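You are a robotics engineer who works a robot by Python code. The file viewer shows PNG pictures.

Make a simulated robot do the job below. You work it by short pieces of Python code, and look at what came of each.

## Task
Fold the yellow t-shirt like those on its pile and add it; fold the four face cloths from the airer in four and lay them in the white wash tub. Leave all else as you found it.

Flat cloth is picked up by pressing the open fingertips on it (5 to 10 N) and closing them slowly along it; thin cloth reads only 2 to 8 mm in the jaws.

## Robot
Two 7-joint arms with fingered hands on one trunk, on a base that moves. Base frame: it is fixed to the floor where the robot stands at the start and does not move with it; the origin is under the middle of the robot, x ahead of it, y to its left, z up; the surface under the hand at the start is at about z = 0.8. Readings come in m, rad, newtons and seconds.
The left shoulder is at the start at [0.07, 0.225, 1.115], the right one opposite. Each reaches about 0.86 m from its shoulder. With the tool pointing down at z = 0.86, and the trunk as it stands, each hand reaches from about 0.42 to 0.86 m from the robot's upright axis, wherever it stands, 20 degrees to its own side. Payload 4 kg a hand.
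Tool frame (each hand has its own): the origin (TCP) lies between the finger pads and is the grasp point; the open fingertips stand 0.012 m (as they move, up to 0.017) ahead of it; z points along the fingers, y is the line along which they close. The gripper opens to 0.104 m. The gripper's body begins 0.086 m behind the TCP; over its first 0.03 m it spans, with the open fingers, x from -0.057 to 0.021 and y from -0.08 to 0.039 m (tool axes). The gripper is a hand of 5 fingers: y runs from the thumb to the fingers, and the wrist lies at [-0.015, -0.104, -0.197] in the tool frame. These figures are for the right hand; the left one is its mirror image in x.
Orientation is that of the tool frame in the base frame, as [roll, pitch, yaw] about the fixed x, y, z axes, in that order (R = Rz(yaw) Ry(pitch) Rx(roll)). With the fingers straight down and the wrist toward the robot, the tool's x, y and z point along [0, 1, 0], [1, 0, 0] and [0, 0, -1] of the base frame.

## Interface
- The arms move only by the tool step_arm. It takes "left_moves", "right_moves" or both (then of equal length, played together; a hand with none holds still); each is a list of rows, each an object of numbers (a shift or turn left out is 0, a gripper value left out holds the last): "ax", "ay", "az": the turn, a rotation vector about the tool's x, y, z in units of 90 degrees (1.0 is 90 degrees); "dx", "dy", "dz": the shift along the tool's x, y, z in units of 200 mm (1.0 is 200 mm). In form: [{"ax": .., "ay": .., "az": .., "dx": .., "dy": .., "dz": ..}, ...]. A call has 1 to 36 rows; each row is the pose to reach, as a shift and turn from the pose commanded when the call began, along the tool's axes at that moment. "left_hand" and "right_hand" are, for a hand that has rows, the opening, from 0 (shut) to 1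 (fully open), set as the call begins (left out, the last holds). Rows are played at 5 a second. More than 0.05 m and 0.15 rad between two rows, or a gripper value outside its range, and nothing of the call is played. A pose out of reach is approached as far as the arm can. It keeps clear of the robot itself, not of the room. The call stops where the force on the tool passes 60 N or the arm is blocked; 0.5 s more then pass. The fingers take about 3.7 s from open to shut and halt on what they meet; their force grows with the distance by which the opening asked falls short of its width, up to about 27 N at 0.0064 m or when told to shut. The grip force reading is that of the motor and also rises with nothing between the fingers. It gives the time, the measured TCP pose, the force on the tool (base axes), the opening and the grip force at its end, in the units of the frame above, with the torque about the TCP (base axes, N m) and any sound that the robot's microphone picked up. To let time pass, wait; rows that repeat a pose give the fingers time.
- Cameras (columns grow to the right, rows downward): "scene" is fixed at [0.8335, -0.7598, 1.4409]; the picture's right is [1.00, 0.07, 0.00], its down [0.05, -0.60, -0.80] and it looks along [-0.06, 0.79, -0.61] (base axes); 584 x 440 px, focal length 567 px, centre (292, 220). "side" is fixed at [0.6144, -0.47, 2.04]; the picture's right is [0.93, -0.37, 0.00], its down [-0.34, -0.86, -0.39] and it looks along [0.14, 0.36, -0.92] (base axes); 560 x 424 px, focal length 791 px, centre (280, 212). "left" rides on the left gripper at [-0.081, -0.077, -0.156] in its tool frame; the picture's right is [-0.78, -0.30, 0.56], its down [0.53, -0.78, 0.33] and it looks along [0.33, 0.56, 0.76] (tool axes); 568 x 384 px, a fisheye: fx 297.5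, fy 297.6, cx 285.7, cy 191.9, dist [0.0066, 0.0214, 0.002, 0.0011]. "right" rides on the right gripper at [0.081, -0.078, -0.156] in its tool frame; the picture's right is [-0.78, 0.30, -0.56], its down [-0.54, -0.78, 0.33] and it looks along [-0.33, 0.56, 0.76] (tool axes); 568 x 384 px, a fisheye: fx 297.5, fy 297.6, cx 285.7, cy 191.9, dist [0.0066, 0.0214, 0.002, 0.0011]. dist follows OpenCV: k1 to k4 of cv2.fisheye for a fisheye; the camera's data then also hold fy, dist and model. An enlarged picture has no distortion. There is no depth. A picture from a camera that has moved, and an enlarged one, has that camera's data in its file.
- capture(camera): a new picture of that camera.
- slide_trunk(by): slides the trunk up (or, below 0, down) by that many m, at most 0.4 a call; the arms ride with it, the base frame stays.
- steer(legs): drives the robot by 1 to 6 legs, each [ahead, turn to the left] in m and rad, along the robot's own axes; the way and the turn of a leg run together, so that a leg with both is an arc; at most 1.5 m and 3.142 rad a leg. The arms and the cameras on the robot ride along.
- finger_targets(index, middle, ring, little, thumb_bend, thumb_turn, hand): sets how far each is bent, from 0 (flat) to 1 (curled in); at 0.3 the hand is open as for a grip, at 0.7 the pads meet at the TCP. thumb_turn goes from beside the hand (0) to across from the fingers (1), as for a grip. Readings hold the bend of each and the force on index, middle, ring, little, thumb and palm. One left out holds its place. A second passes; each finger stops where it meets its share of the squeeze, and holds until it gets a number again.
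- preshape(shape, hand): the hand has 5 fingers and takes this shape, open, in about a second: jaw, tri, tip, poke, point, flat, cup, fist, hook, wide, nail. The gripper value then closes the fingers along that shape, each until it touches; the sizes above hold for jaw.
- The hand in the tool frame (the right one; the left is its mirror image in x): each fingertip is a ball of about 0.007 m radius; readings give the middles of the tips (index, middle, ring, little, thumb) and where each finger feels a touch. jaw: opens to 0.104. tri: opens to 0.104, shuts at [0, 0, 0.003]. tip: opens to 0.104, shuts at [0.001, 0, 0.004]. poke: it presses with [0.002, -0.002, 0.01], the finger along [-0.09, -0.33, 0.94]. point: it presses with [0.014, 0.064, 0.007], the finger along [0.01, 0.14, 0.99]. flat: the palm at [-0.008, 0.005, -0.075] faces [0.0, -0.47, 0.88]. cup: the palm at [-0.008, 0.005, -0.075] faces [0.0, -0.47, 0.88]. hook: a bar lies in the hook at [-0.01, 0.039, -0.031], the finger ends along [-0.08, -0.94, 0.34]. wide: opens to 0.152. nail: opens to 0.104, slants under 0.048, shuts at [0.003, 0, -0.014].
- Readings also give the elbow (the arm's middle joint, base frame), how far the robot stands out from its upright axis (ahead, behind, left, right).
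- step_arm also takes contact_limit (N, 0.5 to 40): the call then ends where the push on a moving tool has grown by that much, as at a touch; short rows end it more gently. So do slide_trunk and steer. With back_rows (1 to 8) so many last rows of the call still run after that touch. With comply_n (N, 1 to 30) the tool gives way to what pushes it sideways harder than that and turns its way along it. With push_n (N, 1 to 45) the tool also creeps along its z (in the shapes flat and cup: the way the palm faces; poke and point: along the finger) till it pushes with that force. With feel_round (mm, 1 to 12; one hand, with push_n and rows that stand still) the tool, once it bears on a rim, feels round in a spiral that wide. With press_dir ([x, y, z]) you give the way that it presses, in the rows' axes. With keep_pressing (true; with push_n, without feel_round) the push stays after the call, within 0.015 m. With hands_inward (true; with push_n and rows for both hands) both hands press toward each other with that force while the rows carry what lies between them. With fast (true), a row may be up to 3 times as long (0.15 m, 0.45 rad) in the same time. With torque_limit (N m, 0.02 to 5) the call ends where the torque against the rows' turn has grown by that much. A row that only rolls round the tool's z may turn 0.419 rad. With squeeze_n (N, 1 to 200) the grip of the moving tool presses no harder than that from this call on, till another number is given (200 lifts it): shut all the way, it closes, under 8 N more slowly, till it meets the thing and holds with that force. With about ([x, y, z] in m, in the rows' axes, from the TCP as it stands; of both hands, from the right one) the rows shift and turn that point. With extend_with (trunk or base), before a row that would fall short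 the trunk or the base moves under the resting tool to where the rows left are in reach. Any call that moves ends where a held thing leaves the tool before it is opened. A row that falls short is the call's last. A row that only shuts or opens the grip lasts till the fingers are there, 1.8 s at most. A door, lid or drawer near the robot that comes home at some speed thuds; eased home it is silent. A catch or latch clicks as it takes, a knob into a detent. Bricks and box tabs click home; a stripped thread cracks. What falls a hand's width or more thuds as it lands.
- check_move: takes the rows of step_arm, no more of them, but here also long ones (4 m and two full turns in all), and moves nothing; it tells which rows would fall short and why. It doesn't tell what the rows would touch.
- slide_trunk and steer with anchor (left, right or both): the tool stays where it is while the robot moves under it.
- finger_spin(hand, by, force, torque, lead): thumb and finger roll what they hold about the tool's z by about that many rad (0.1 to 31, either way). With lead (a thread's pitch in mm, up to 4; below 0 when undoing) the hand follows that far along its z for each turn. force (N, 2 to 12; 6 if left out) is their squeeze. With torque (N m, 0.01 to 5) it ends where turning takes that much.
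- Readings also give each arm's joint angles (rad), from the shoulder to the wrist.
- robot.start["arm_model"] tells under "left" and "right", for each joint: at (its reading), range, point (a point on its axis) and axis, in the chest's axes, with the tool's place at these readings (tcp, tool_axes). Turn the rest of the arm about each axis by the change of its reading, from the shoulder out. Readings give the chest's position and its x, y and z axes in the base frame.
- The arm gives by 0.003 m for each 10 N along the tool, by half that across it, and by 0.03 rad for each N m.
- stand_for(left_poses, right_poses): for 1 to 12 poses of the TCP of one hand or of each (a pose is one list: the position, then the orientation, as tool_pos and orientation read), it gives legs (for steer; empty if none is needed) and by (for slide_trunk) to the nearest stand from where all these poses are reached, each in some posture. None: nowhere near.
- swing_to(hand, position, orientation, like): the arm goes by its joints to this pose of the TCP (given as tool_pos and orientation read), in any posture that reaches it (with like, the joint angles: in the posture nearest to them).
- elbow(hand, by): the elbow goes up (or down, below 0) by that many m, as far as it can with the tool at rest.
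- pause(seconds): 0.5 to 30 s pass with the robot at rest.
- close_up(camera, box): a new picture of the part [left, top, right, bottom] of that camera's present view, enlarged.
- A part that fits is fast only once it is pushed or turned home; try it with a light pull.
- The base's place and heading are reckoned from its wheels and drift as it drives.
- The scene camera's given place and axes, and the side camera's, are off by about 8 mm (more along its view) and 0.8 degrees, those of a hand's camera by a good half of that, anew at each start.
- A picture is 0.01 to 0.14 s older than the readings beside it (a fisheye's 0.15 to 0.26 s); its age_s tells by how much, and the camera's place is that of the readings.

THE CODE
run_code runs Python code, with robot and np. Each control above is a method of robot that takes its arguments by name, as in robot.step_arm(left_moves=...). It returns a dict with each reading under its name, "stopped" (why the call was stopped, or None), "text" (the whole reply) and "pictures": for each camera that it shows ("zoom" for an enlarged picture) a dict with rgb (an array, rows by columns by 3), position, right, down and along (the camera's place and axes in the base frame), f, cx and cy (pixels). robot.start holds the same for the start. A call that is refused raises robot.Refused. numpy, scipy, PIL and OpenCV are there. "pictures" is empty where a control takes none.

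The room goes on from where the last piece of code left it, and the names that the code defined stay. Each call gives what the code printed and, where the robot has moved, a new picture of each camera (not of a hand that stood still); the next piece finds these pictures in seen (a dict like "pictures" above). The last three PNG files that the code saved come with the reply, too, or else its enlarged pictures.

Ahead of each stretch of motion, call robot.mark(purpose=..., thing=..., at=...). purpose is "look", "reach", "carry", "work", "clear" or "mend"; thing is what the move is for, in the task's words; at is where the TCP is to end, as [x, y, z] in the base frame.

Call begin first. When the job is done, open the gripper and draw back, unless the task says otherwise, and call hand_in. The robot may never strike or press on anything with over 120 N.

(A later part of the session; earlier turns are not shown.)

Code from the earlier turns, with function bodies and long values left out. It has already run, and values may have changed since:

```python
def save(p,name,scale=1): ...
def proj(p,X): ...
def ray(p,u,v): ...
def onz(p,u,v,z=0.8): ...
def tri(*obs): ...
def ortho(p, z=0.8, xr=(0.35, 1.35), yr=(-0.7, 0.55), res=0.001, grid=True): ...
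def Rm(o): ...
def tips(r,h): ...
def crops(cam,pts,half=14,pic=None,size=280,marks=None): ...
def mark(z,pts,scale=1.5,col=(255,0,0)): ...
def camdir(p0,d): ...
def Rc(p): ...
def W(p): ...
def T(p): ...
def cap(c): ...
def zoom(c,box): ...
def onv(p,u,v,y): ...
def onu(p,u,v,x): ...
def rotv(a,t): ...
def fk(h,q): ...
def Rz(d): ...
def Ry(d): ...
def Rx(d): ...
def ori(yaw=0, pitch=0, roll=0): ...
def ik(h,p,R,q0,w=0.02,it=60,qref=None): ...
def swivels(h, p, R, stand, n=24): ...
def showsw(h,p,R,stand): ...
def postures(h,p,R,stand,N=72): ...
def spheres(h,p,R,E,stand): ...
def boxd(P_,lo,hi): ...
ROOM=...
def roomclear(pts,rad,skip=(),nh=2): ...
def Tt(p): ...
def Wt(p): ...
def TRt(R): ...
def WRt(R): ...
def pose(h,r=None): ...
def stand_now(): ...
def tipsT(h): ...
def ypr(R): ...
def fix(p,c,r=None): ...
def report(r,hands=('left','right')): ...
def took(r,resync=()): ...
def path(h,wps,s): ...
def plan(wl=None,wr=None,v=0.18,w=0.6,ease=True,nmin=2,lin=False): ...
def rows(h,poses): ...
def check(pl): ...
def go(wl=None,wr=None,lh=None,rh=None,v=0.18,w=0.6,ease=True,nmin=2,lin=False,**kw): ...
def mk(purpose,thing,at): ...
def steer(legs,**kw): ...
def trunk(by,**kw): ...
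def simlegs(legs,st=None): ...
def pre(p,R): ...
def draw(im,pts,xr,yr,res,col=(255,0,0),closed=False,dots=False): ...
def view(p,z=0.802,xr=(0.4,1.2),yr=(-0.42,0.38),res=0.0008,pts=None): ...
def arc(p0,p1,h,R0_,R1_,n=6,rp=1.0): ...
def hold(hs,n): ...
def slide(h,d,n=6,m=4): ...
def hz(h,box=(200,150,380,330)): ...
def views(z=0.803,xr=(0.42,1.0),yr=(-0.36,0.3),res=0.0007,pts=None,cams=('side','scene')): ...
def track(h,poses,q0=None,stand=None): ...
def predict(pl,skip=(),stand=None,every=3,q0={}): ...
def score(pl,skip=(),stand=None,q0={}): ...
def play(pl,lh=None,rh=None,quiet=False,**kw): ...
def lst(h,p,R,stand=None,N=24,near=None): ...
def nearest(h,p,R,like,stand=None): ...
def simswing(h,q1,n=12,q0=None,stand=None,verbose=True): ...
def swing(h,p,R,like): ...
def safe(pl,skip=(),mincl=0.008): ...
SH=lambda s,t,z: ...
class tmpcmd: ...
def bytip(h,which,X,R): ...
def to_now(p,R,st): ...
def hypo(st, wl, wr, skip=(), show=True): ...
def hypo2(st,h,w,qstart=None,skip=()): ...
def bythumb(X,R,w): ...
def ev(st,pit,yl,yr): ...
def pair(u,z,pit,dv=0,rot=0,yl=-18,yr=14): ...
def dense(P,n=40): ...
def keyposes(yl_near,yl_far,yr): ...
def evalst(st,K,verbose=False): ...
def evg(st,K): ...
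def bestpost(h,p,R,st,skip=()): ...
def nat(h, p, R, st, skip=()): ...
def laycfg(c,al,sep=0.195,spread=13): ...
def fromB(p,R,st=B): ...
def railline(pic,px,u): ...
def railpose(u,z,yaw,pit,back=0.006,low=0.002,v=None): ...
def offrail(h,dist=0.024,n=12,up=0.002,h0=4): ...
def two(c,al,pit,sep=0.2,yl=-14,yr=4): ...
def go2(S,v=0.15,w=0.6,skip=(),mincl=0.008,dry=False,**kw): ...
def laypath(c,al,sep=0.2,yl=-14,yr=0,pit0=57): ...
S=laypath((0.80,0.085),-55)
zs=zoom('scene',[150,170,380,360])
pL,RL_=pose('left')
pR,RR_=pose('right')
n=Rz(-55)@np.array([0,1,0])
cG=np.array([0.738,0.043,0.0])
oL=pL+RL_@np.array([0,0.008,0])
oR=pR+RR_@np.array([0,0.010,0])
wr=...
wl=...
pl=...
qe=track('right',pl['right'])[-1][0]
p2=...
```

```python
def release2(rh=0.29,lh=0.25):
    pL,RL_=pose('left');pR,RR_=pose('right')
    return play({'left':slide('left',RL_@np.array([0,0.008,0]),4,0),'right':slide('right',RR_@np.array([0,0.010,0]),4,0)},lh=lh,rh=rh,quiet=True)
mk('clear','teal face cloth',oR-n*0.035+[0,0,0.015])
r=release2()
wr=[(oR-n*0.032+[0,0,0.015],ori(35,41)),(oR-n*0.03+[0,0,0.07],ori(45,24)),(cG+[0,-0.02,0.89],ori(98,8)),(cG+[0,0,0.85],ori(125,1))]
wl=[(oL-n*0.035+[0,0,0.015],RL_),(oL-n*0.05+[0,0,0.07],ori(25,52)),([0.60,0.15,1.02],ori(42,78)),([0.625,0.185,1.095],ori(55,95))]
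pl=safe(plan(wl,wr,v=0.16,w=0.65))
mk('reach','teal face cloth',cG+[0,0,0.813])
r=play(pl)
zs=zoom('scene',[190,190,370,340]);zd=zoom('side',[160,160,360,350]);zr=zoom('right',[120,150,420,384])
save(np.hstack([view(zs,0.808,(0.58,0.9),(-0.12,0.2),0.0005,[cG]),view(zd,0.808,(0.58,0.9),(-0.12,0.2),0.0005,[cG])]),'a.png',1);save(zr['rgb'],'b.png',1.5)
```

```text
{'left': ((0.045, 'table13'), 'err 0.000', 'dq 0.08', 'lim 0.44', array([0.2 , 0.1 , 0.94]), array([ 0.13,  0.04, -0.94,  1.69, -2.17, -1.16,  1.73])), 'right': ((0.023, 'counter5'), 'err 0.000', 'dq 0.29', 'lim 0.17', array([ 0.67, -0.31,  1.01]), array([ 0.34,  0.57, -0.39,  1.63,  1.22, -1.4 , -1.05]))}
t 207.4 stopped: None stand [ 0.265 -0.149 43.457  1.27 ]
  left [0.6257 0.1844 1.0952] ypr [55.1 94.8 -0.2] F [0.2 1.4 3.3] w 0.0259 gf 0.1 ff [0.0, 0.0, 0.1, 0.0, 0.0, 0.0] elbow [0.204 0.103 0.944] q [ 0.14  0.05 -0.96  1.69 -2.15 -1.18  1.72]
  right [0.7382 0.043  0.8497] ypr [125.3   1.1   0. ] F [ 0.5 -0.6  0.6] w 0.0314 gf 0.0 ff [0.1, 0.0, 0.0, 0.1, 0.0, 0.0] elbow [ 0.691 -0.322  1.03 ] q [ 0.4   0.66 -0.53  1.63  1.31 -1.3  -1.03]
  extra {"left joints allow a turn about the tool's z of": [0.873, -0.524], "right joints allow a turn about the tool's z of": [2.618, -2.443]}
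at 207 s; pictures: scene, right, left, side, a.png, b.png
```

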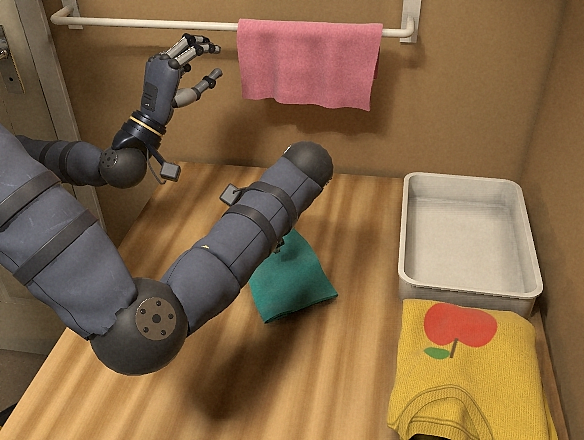

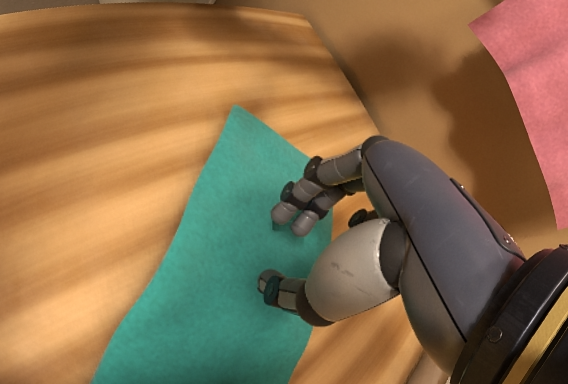

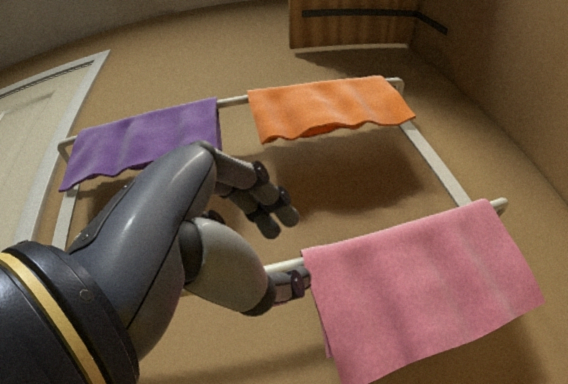

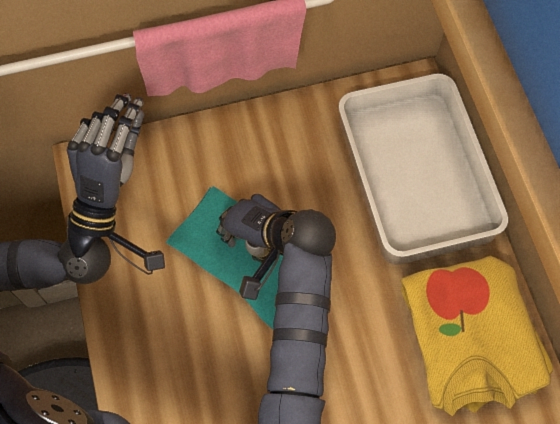

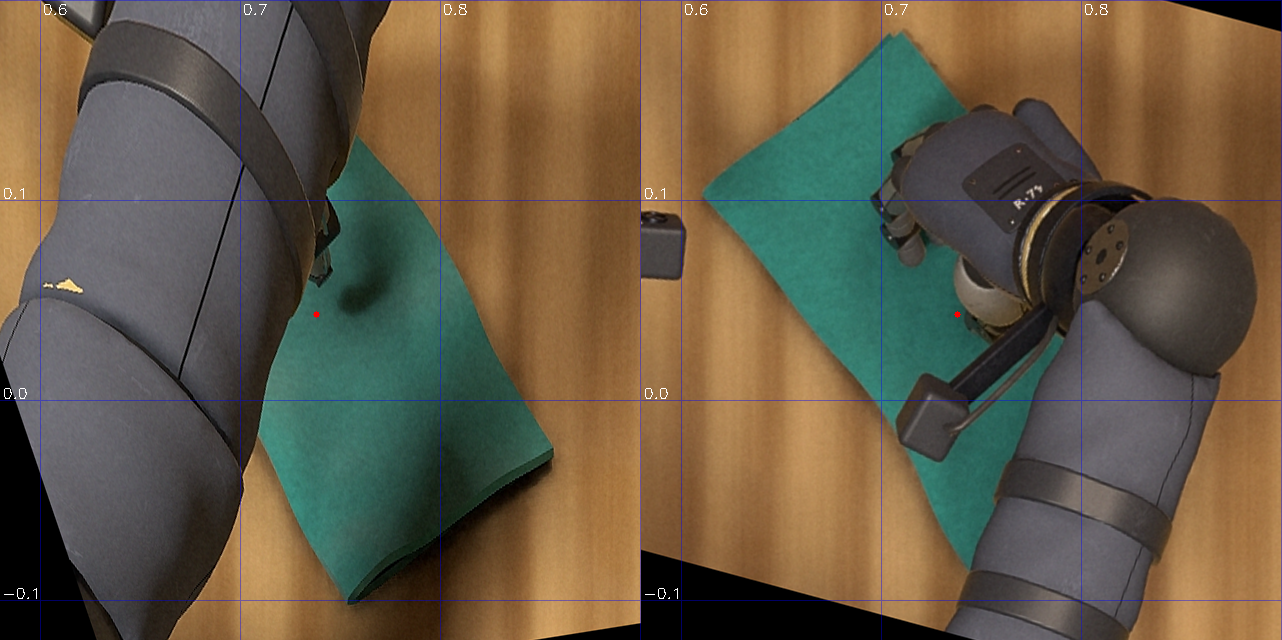

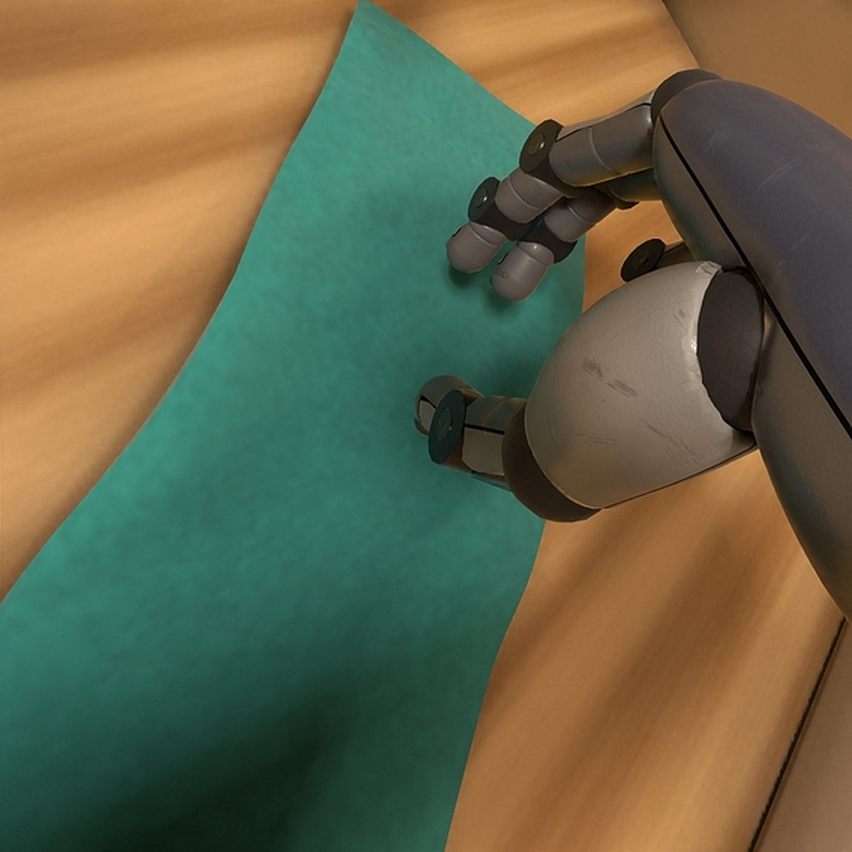

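```python
def pinch_mid(c,yaw,w=0.38):
    R=ori(yaw,1);c=np.array([c[0],c[1],0.822])
    r=go(None,[(c,R)],rh=w,v=0.06,quiet=True,nmin=4)
    r=play(hold(['right'],6),push_n=7,quiet=True);print('pressed',pose('right')[0].round(4),r['right_wrist_force'],r['stopped'])
    r=play(hold(['right'],9),rh=0,push_n=7,squeeze_n=200)
    return r
mk('reach','teal face cloth',[0.733,0.04,0.813])
r=pinch_mid((0.733,0.040),125)
zr=zoom('right',[120,150,420,384]);save(zr['rgb'],'b.png',1.5)
zs=zoom('scene',[190,190,370,340]);save(zs['rgb'],'a.png',1.5)
```

```text
pressed [0.7329 0.0404 0.8171] [-1.0, 0.3, 7.8] None
t 213.9 stopped: None stand [ 0.264 -0.149 43.465  1.27 ]
  right [0.7322 0.0412 0.8177] ypr [125.3   1.2  -0.2] F [-1.2  2.5  7.1] w 0.0014 gf 26.9 ff [0.0, 0.0, 0.0, 0.0, 0.1, 0.0] elbow [ 0.681 -0.323  1.022] q [ 0.36  0.64 -0.55  1.58  1.3  -1.24 -1.09]
  extra {'left_mean force': [0.76, 1.37, 2.91], 'right_mean force': [-1.04, 1.97, 7.12], "right joints allow a turn about the tool's z of": [2.443, -2.443]}
at 214 s; pictures: scene, right, side, b.png, a.png
```

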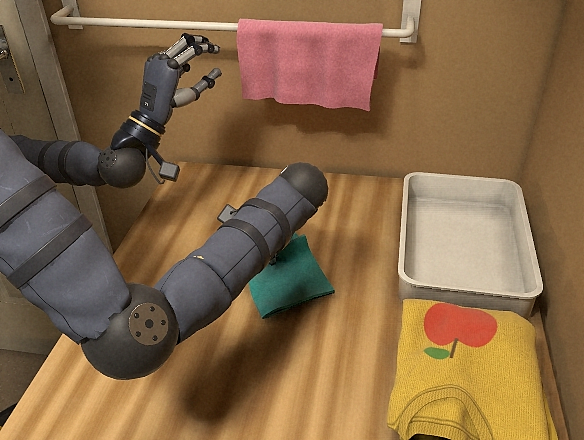

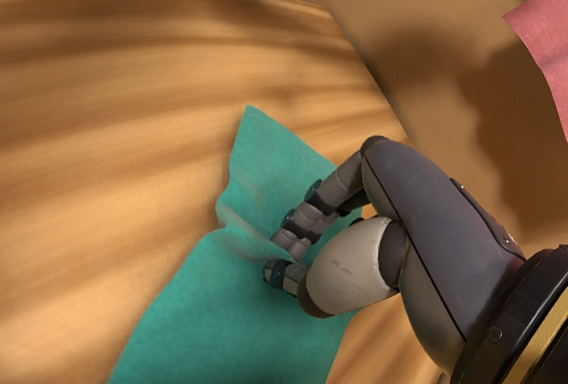

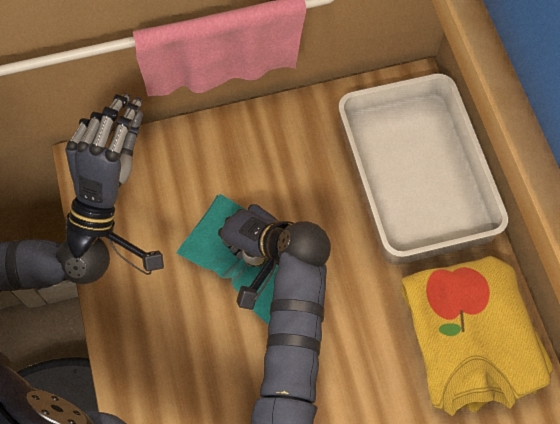

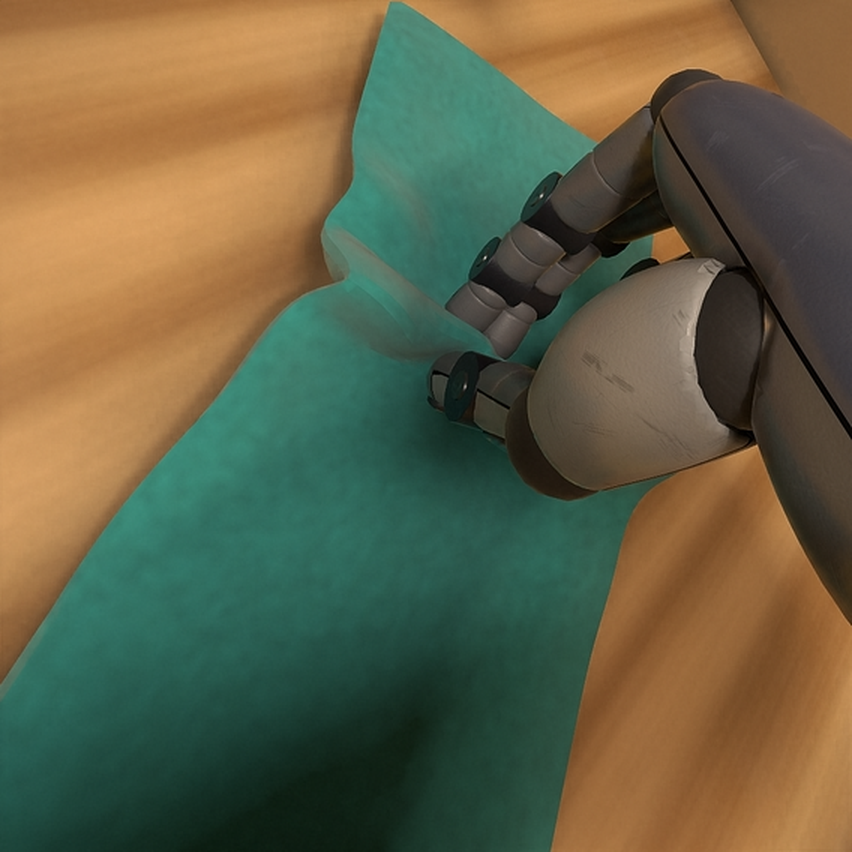

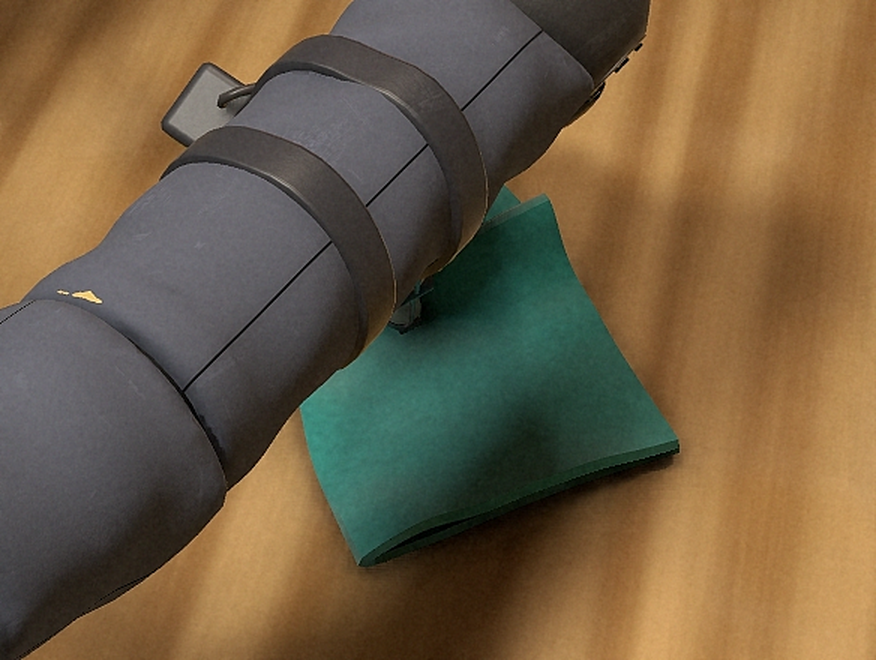

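```python
mk('carry','teal face cloth',[1.0,0.05,0.825])
pl=safe(plan(None,[([0.733,0.04,0.90],ori(125,1)),([0.75,0.04,0.985],ori(115,3))],v=0.13,w=0.5))
r=play(pl)
zr=zoom('right',[120,150,420,384]);save(zr['rgb'],'b.png',1.5)
zs=zoom('scene',[190,130,370,300]);save(zs['rgb'],'a.png',1.5)
```

```text
{'right': ((0.065, 'table15'), 'err 0.000', 'dq 0.10', 'lim 0.59', array([ 0.72, -0.33,  1.07]), array([ 0.51,  0.76, -0.4 ,  1.88,  1.38, -1.42, -0.65]))}
t 216.4 stopped: None stand [ 0.265 -0.148 43.457  1.27 ]
  right [0.7506 0.0391 0.9855] ypr [1.149e+02 3.100e+00 1.000e-01] F [ 1.7  0.8 -1.7] w 0.0 gf 26.9 ff [0.0, 0.0, 0.1, 0.0, 0.0, 0.1] elbow [ 0.721 -0.334  1.067] q [ 0.51  0.77 -0.4   1.88  1.39 -1.41 -0.64]
  extra {"right joints allow a turn about the tool's z of": [1.745, -2.793]}
at 217 s; pictures: scene, right, side, b.png, a.png
```

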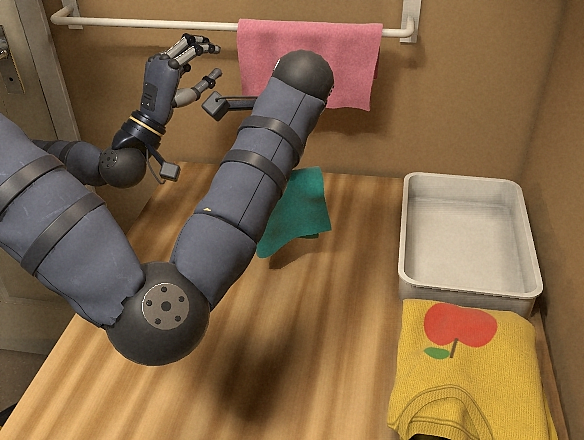

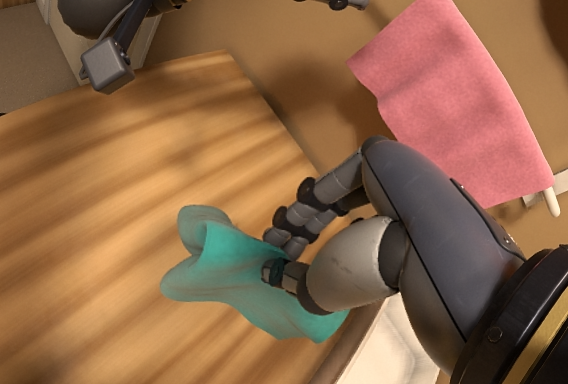

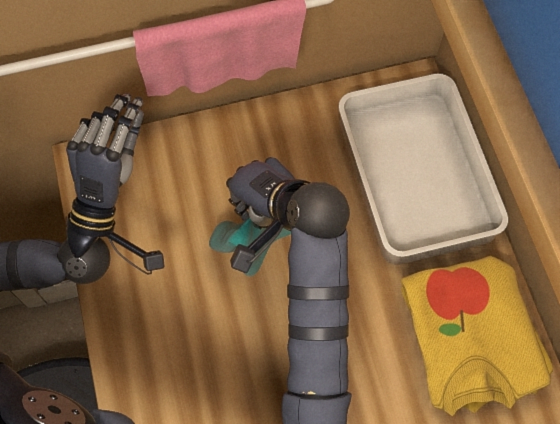

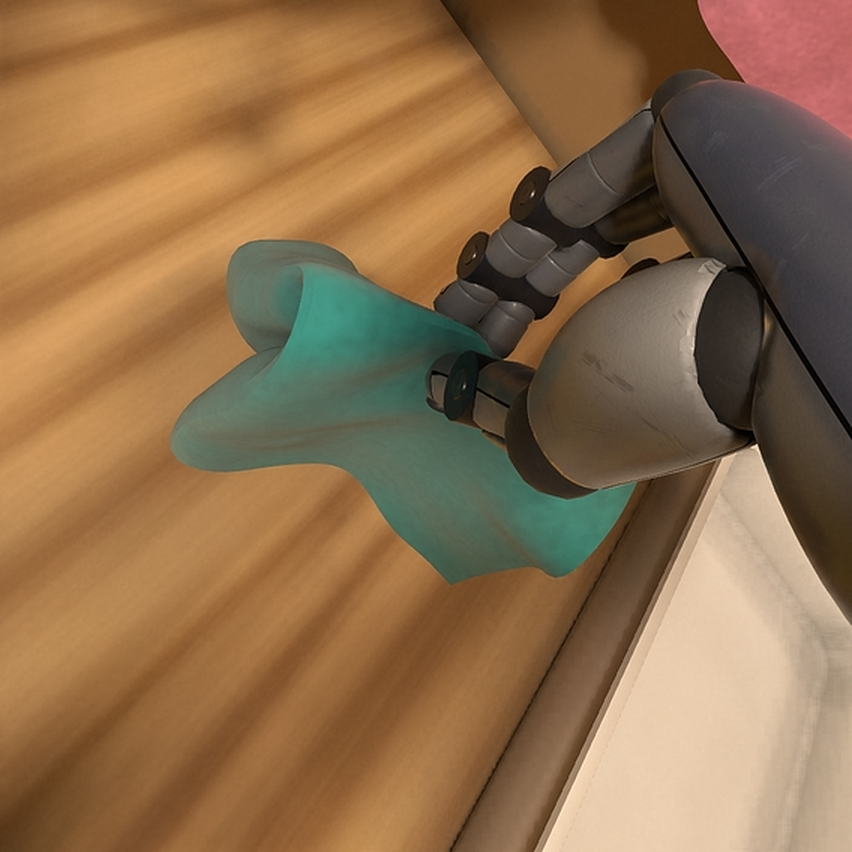

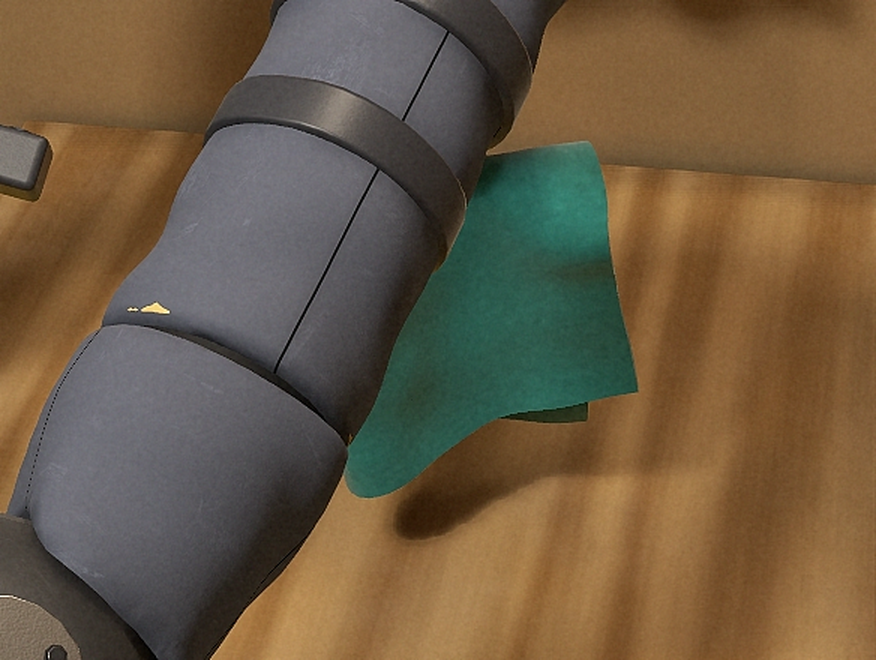

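```python
zd=zoom('side',[190,170,320,300]);save(zd['rgb'],'a.png',1.5)
zs2=zoom('scene',[250,155,345,265]);save(zs2['rgb'],'b.png',1.5)
zr2=zoom('right',[150,190,360,360]);save(zr2['rgb'],'c.png',1.6)
s=1.5
print(tri((zs,638/s,392/s),(zr,556/s,576/s)),tri((zs,587/s,420/s),(zr,452/s,583/s)),tri((zs,368/s,497/s),(zr,175/s,450/s)))
```

```text
(array([0.84659599, 0.04021792, 0.9024889 ]), [0.0179, 0.0179]) (array([0.8251262 , 0.01900613, 0.89210509]), [0.0095, 0.0095]) (array([ 0.73254778, -0.01128851,  0.85616834]), [0.0004, 0.0004])
at 219 s; pictures: a.png, b.png, c.png
```

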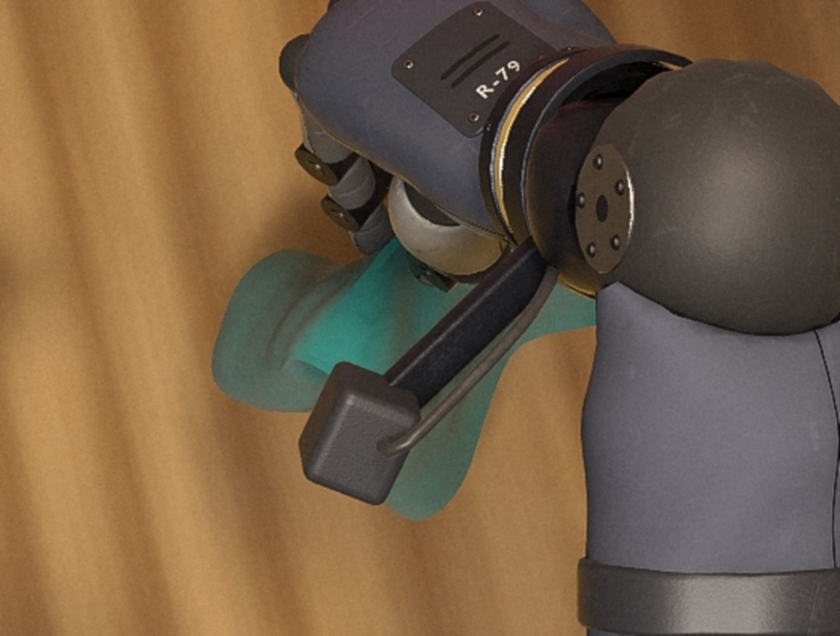

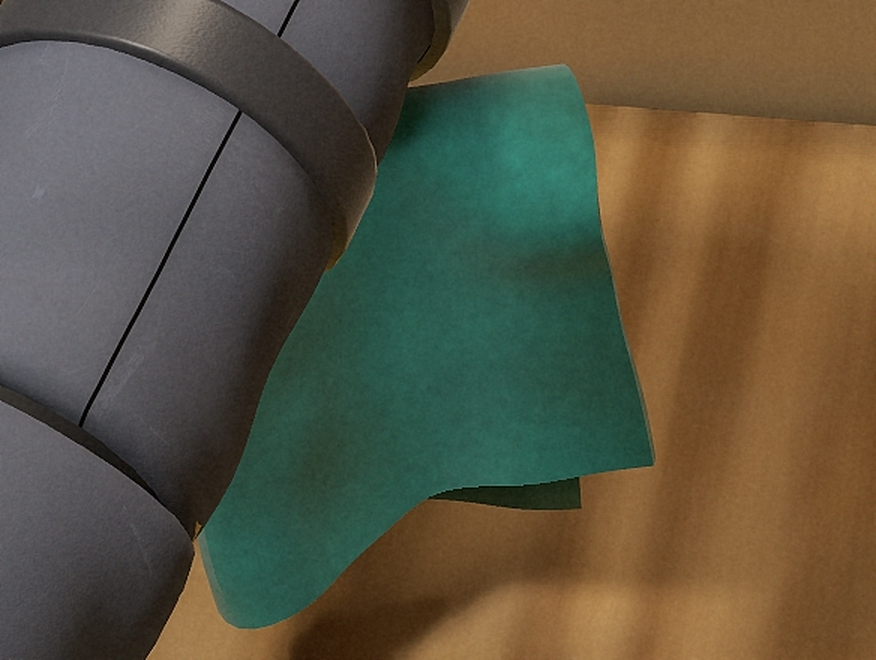

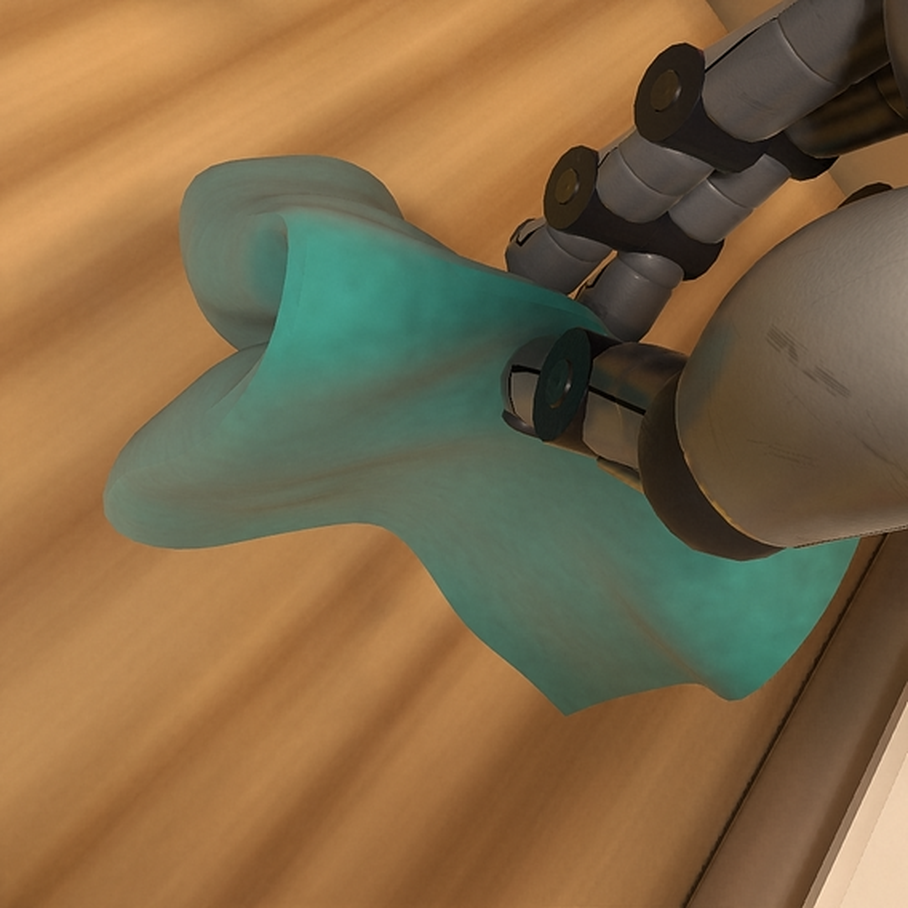

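```python
pl=safe(plan(None,[([0.79,0.04,1.0],ori(70,8)),([0.85,0.045,1.01],ori(22,15))],v=0.13,w=0.65))
r=play(pl)
zr=zoom('right',[120,150,420,384]);save(zr['rgb'],'b.png',1.5)
zs=zoom('scene',[260,130,420,290]);save(zs['rgb'],'a.png',1.6)
zd=zoom('side',[250,150,400,300]);save(zd['rgb'],'c.png',1.5)
```

```text
{'right': ((0.075, 'counter5'), 'err 0.000', 'dq 0.14', 'lim 0.35', array([ 0.67, -0.28,  1.01]), array([ 0.4 ,  0.5 , -0.38,  2.1 , -0.01, -1.61,  0.8 ]))}
t 222.6 stopped: None stand [ 0.265 -0.149 43.457  1.269]
  right [0.8504 0.0449 1.0097] ypr [21.9 15.1  0.2] F [-2.4 -0.3 -1.5] w 0.0 gf 27.5 ff [0.0, 0.0, 0.0, 0.1, 0.1, 0.0] elbow [ 0.666 -0.282  1.004] q [ 0.39  0.48 -0.36  2.1  -0.03 -1.61  0.78]
  extra {"right joints allow a turn about the tool's z of": [1.222, -4.189]}
at 223 s; pictures: scene, right, side, b.png, a.png, c.png
```

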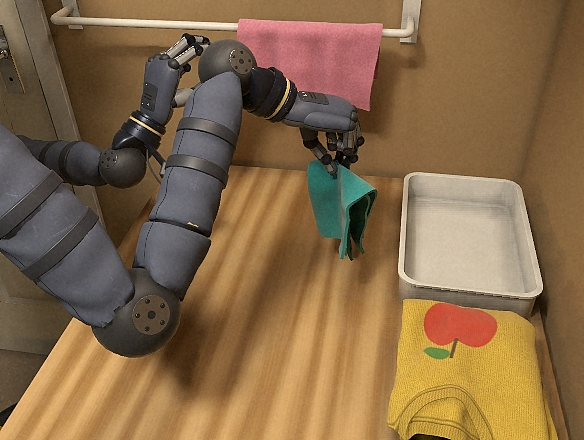

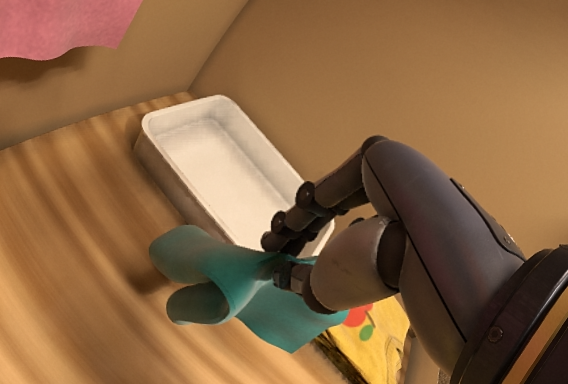

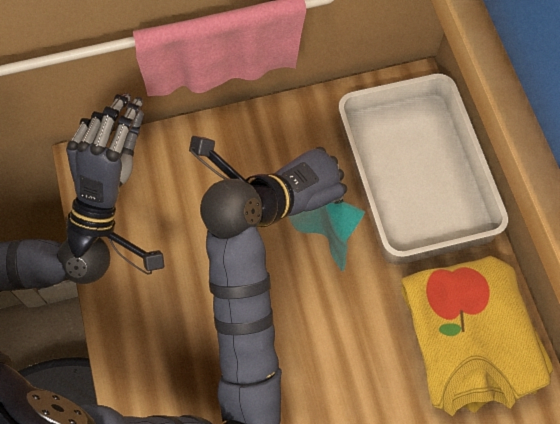

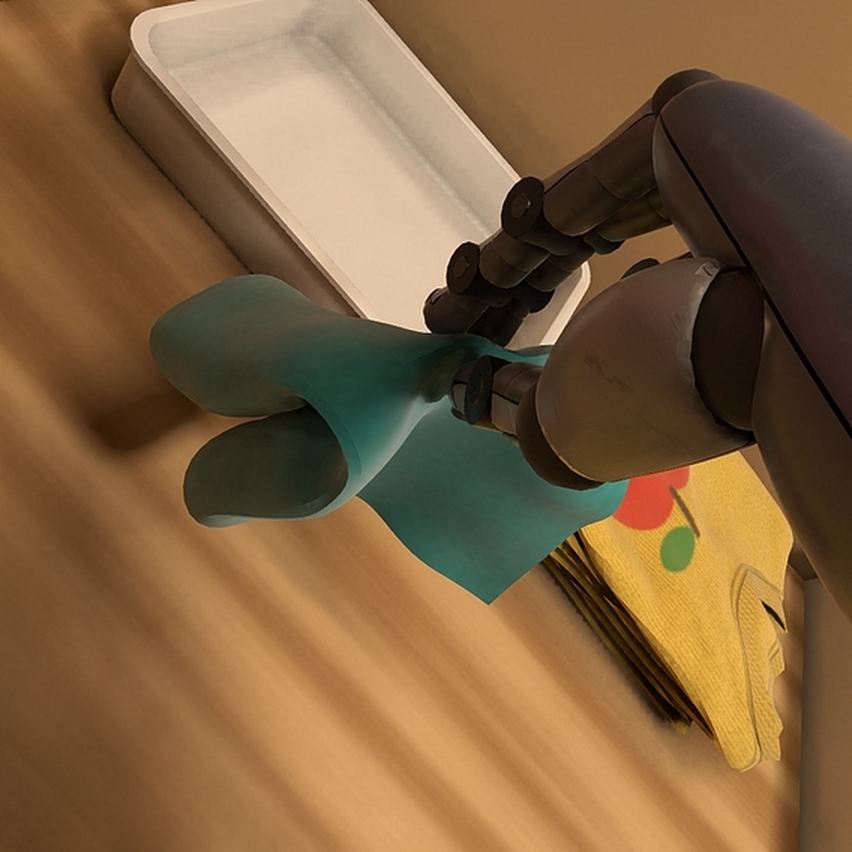

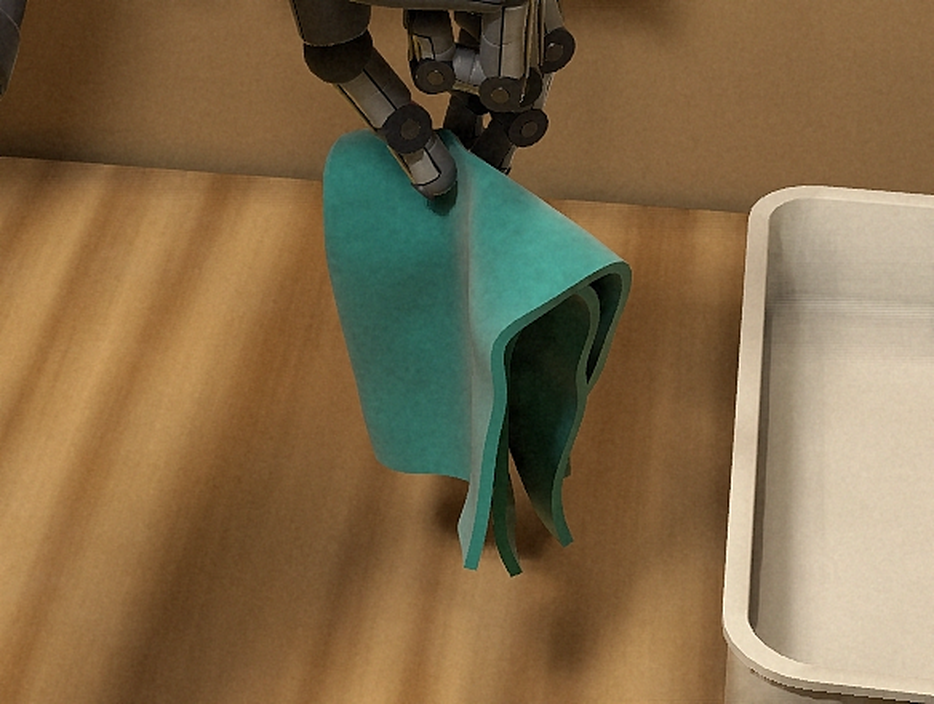

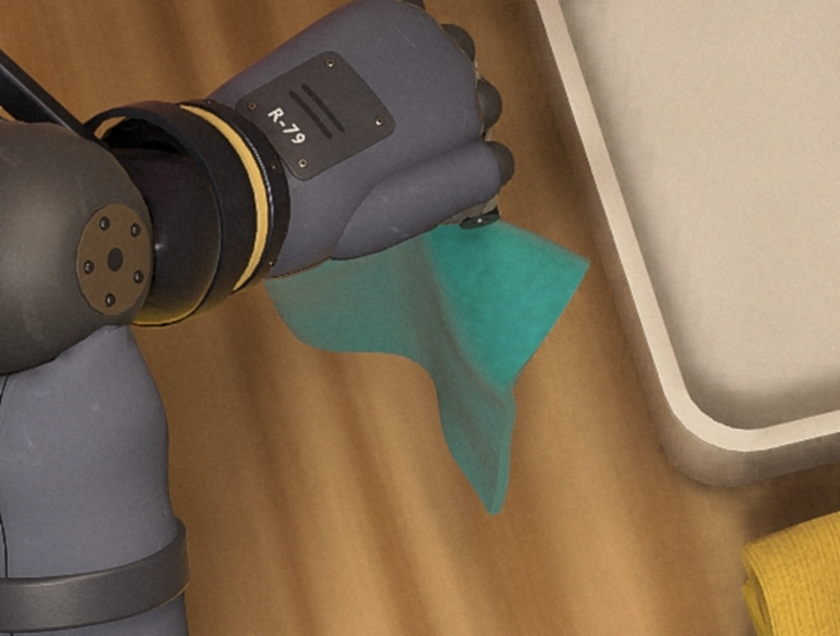

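```python
print('corner',tri((zs,470/1.6,567/1.6),(zd,495/1.5,512/1.5),(zr,490/1.5,603/1.5)))
print('ridge end',tri((zs,628/1.6,265/1.6),(zd,588/1.5,262/1.5)))
print('thumb lobe',tri((zs,385/1.6,470/1.6),(zr,200/1.5,525/1.5)))
print('finger lobe',onz(zr,155/1.5,340/1.5,0.88))
zt=zoom('side',[325,60,520,270]);zt2=zoom('scene',[385,160,555,330])
save(np.hstack([view(zt,0.862,(0.92,1.19),(-0.07,0.30),0.0005,[]),view(zt,0.803,(0.92,1.19),(-0.07,0.30),0.0005,[])]),'a.png',1)
save(np.hstack([view(zt2,0.862,(0.92,1.19),(-0.07,0.30),0.0005,[]),view(zt2,0.803,(0.92,1.19),(-0.07,0.30),0.0005,[])]),'b.png',1)
p,R=pose('right')
for nm,px in[('tip',(433,180)),('ip',(407,128)),('ip outer',(385,135)),('mcp',(340,55)),('mcp outer',(305,65)),('meta outer',(292,5))]:
    o,d=ray(zs,px[0]/1.6,px[1]/1.6);t=((p-o)@R[:,0])/(d@R[:,0]);print(nm,(R.T@(o+t*d-p)).round(3))
```

```text
corner (array([ 0.8607885 , -0.05024084,  0.90541181]), [0.001, 0.0011, 0.0003])
ridge end (array([ 0.90203031, -0.00166287,  0.99628015]), [0.0001, 0.0001])
thumb lobe (array([0.82029275, 0.04857455, 0.86250425]), [0.0009, 0.0009])
finger lobe [0.84693115 0.11288562 0.88      ]
tip [ 0.    -0.02   0.008]
ip [ 0.    -0.023 -0.015]
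ip outer [ 0.    -0.031 -0.015]
mcp [ 0.    -0.037 -0.05 ]
mcp outer [ 0.    -0.049 -0.051]
meta outer [ 0.    -0.047 -0.074]
at 223 s; pictures: a.png, b.png
```

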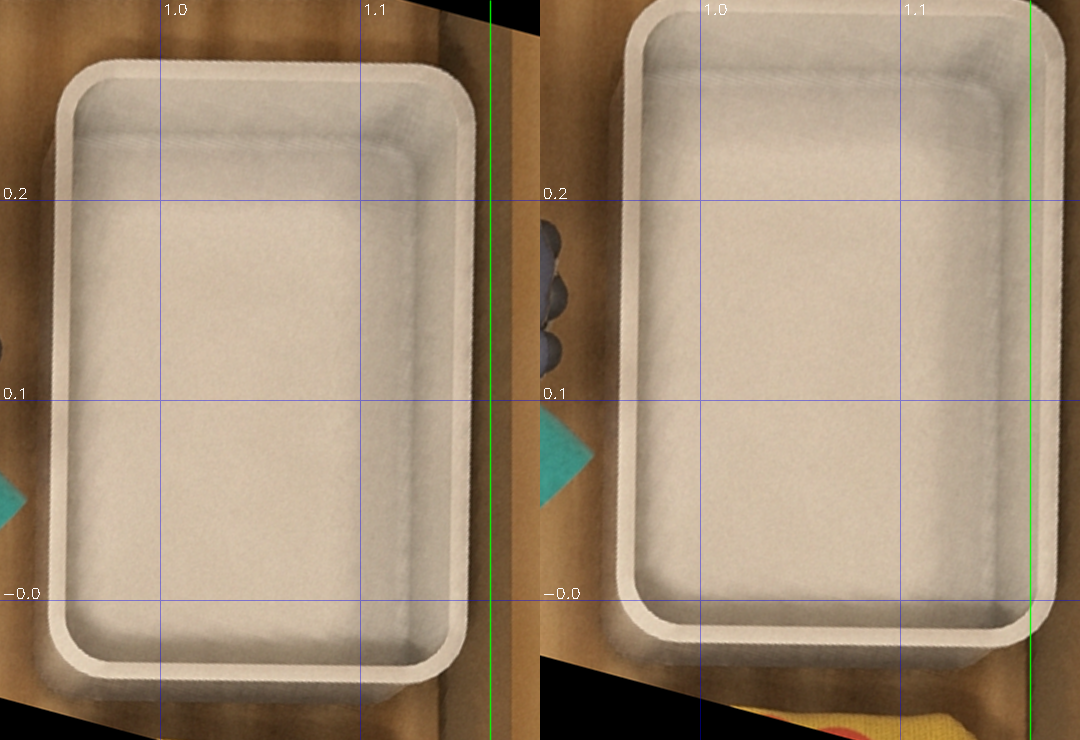

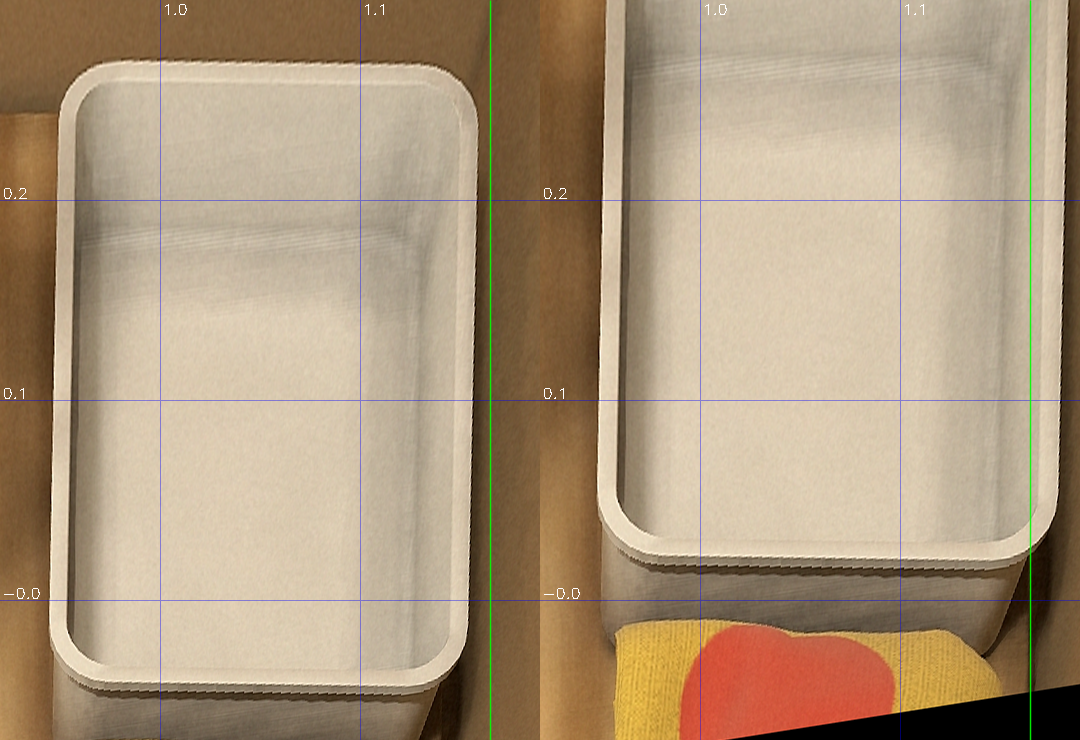

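```python
wr=[([0.97,0.065,1.022],ori(22,21)),([1.095,0.075,1.005],ori(22,27)),([1.107,0.075,0.957],ori(22,27)),([1.086,0.07,0.91],ori(22,24)),([1.046,0.06,0.865],ori(22,18)),([1.018,0.052,0.836],ori(22,13))]
pl=safe(plan(None,wr,v=0.11,w=0.5),skip=('tub',))
r=play(pl)
zr=zoom('right',[120,150,420,384]);save(zr['rgb'],'b.png',1.5)
zs=zoom('scene',[385,190,555,330]);save(zs['rgb'],'a.png',1.6)
zd=zoom('side',[360,130,520,270]);save(zd['rgb'],'c.png',1.5)
```

```text
{'right': ((0.041, 'back15'), 'err 0.000', 'dq 0.10', 'lim 0.40', array([ 0.68, -0.25,  1.02]), array([ 0.51,  0.44, -0.35,  1.19,  0.04, -0.85,  0.69]))}
t 228.5 stopped: None stand [ 0.265 -0.149 43.457  1.269]
  right [1.0188 0.052  0.8368] ypr [21.9 13.2  0.2] F [2.1 0.9 2.3] w 0.0 gf 27.1 ff [0.0, 0.1, 0.1, 0.0, 0.0, 0.0] elbow [ 0.682 -0.249  1.016] q [ 0.51  0.44 -0.34  1.19  0.03 -0.84  0.69]
  extra {"right joints allow a turn about the tool's z of": [1.396, -1.571]}
at 229 s; pictures: scene, right, side, b.png, a.png, c.png
```

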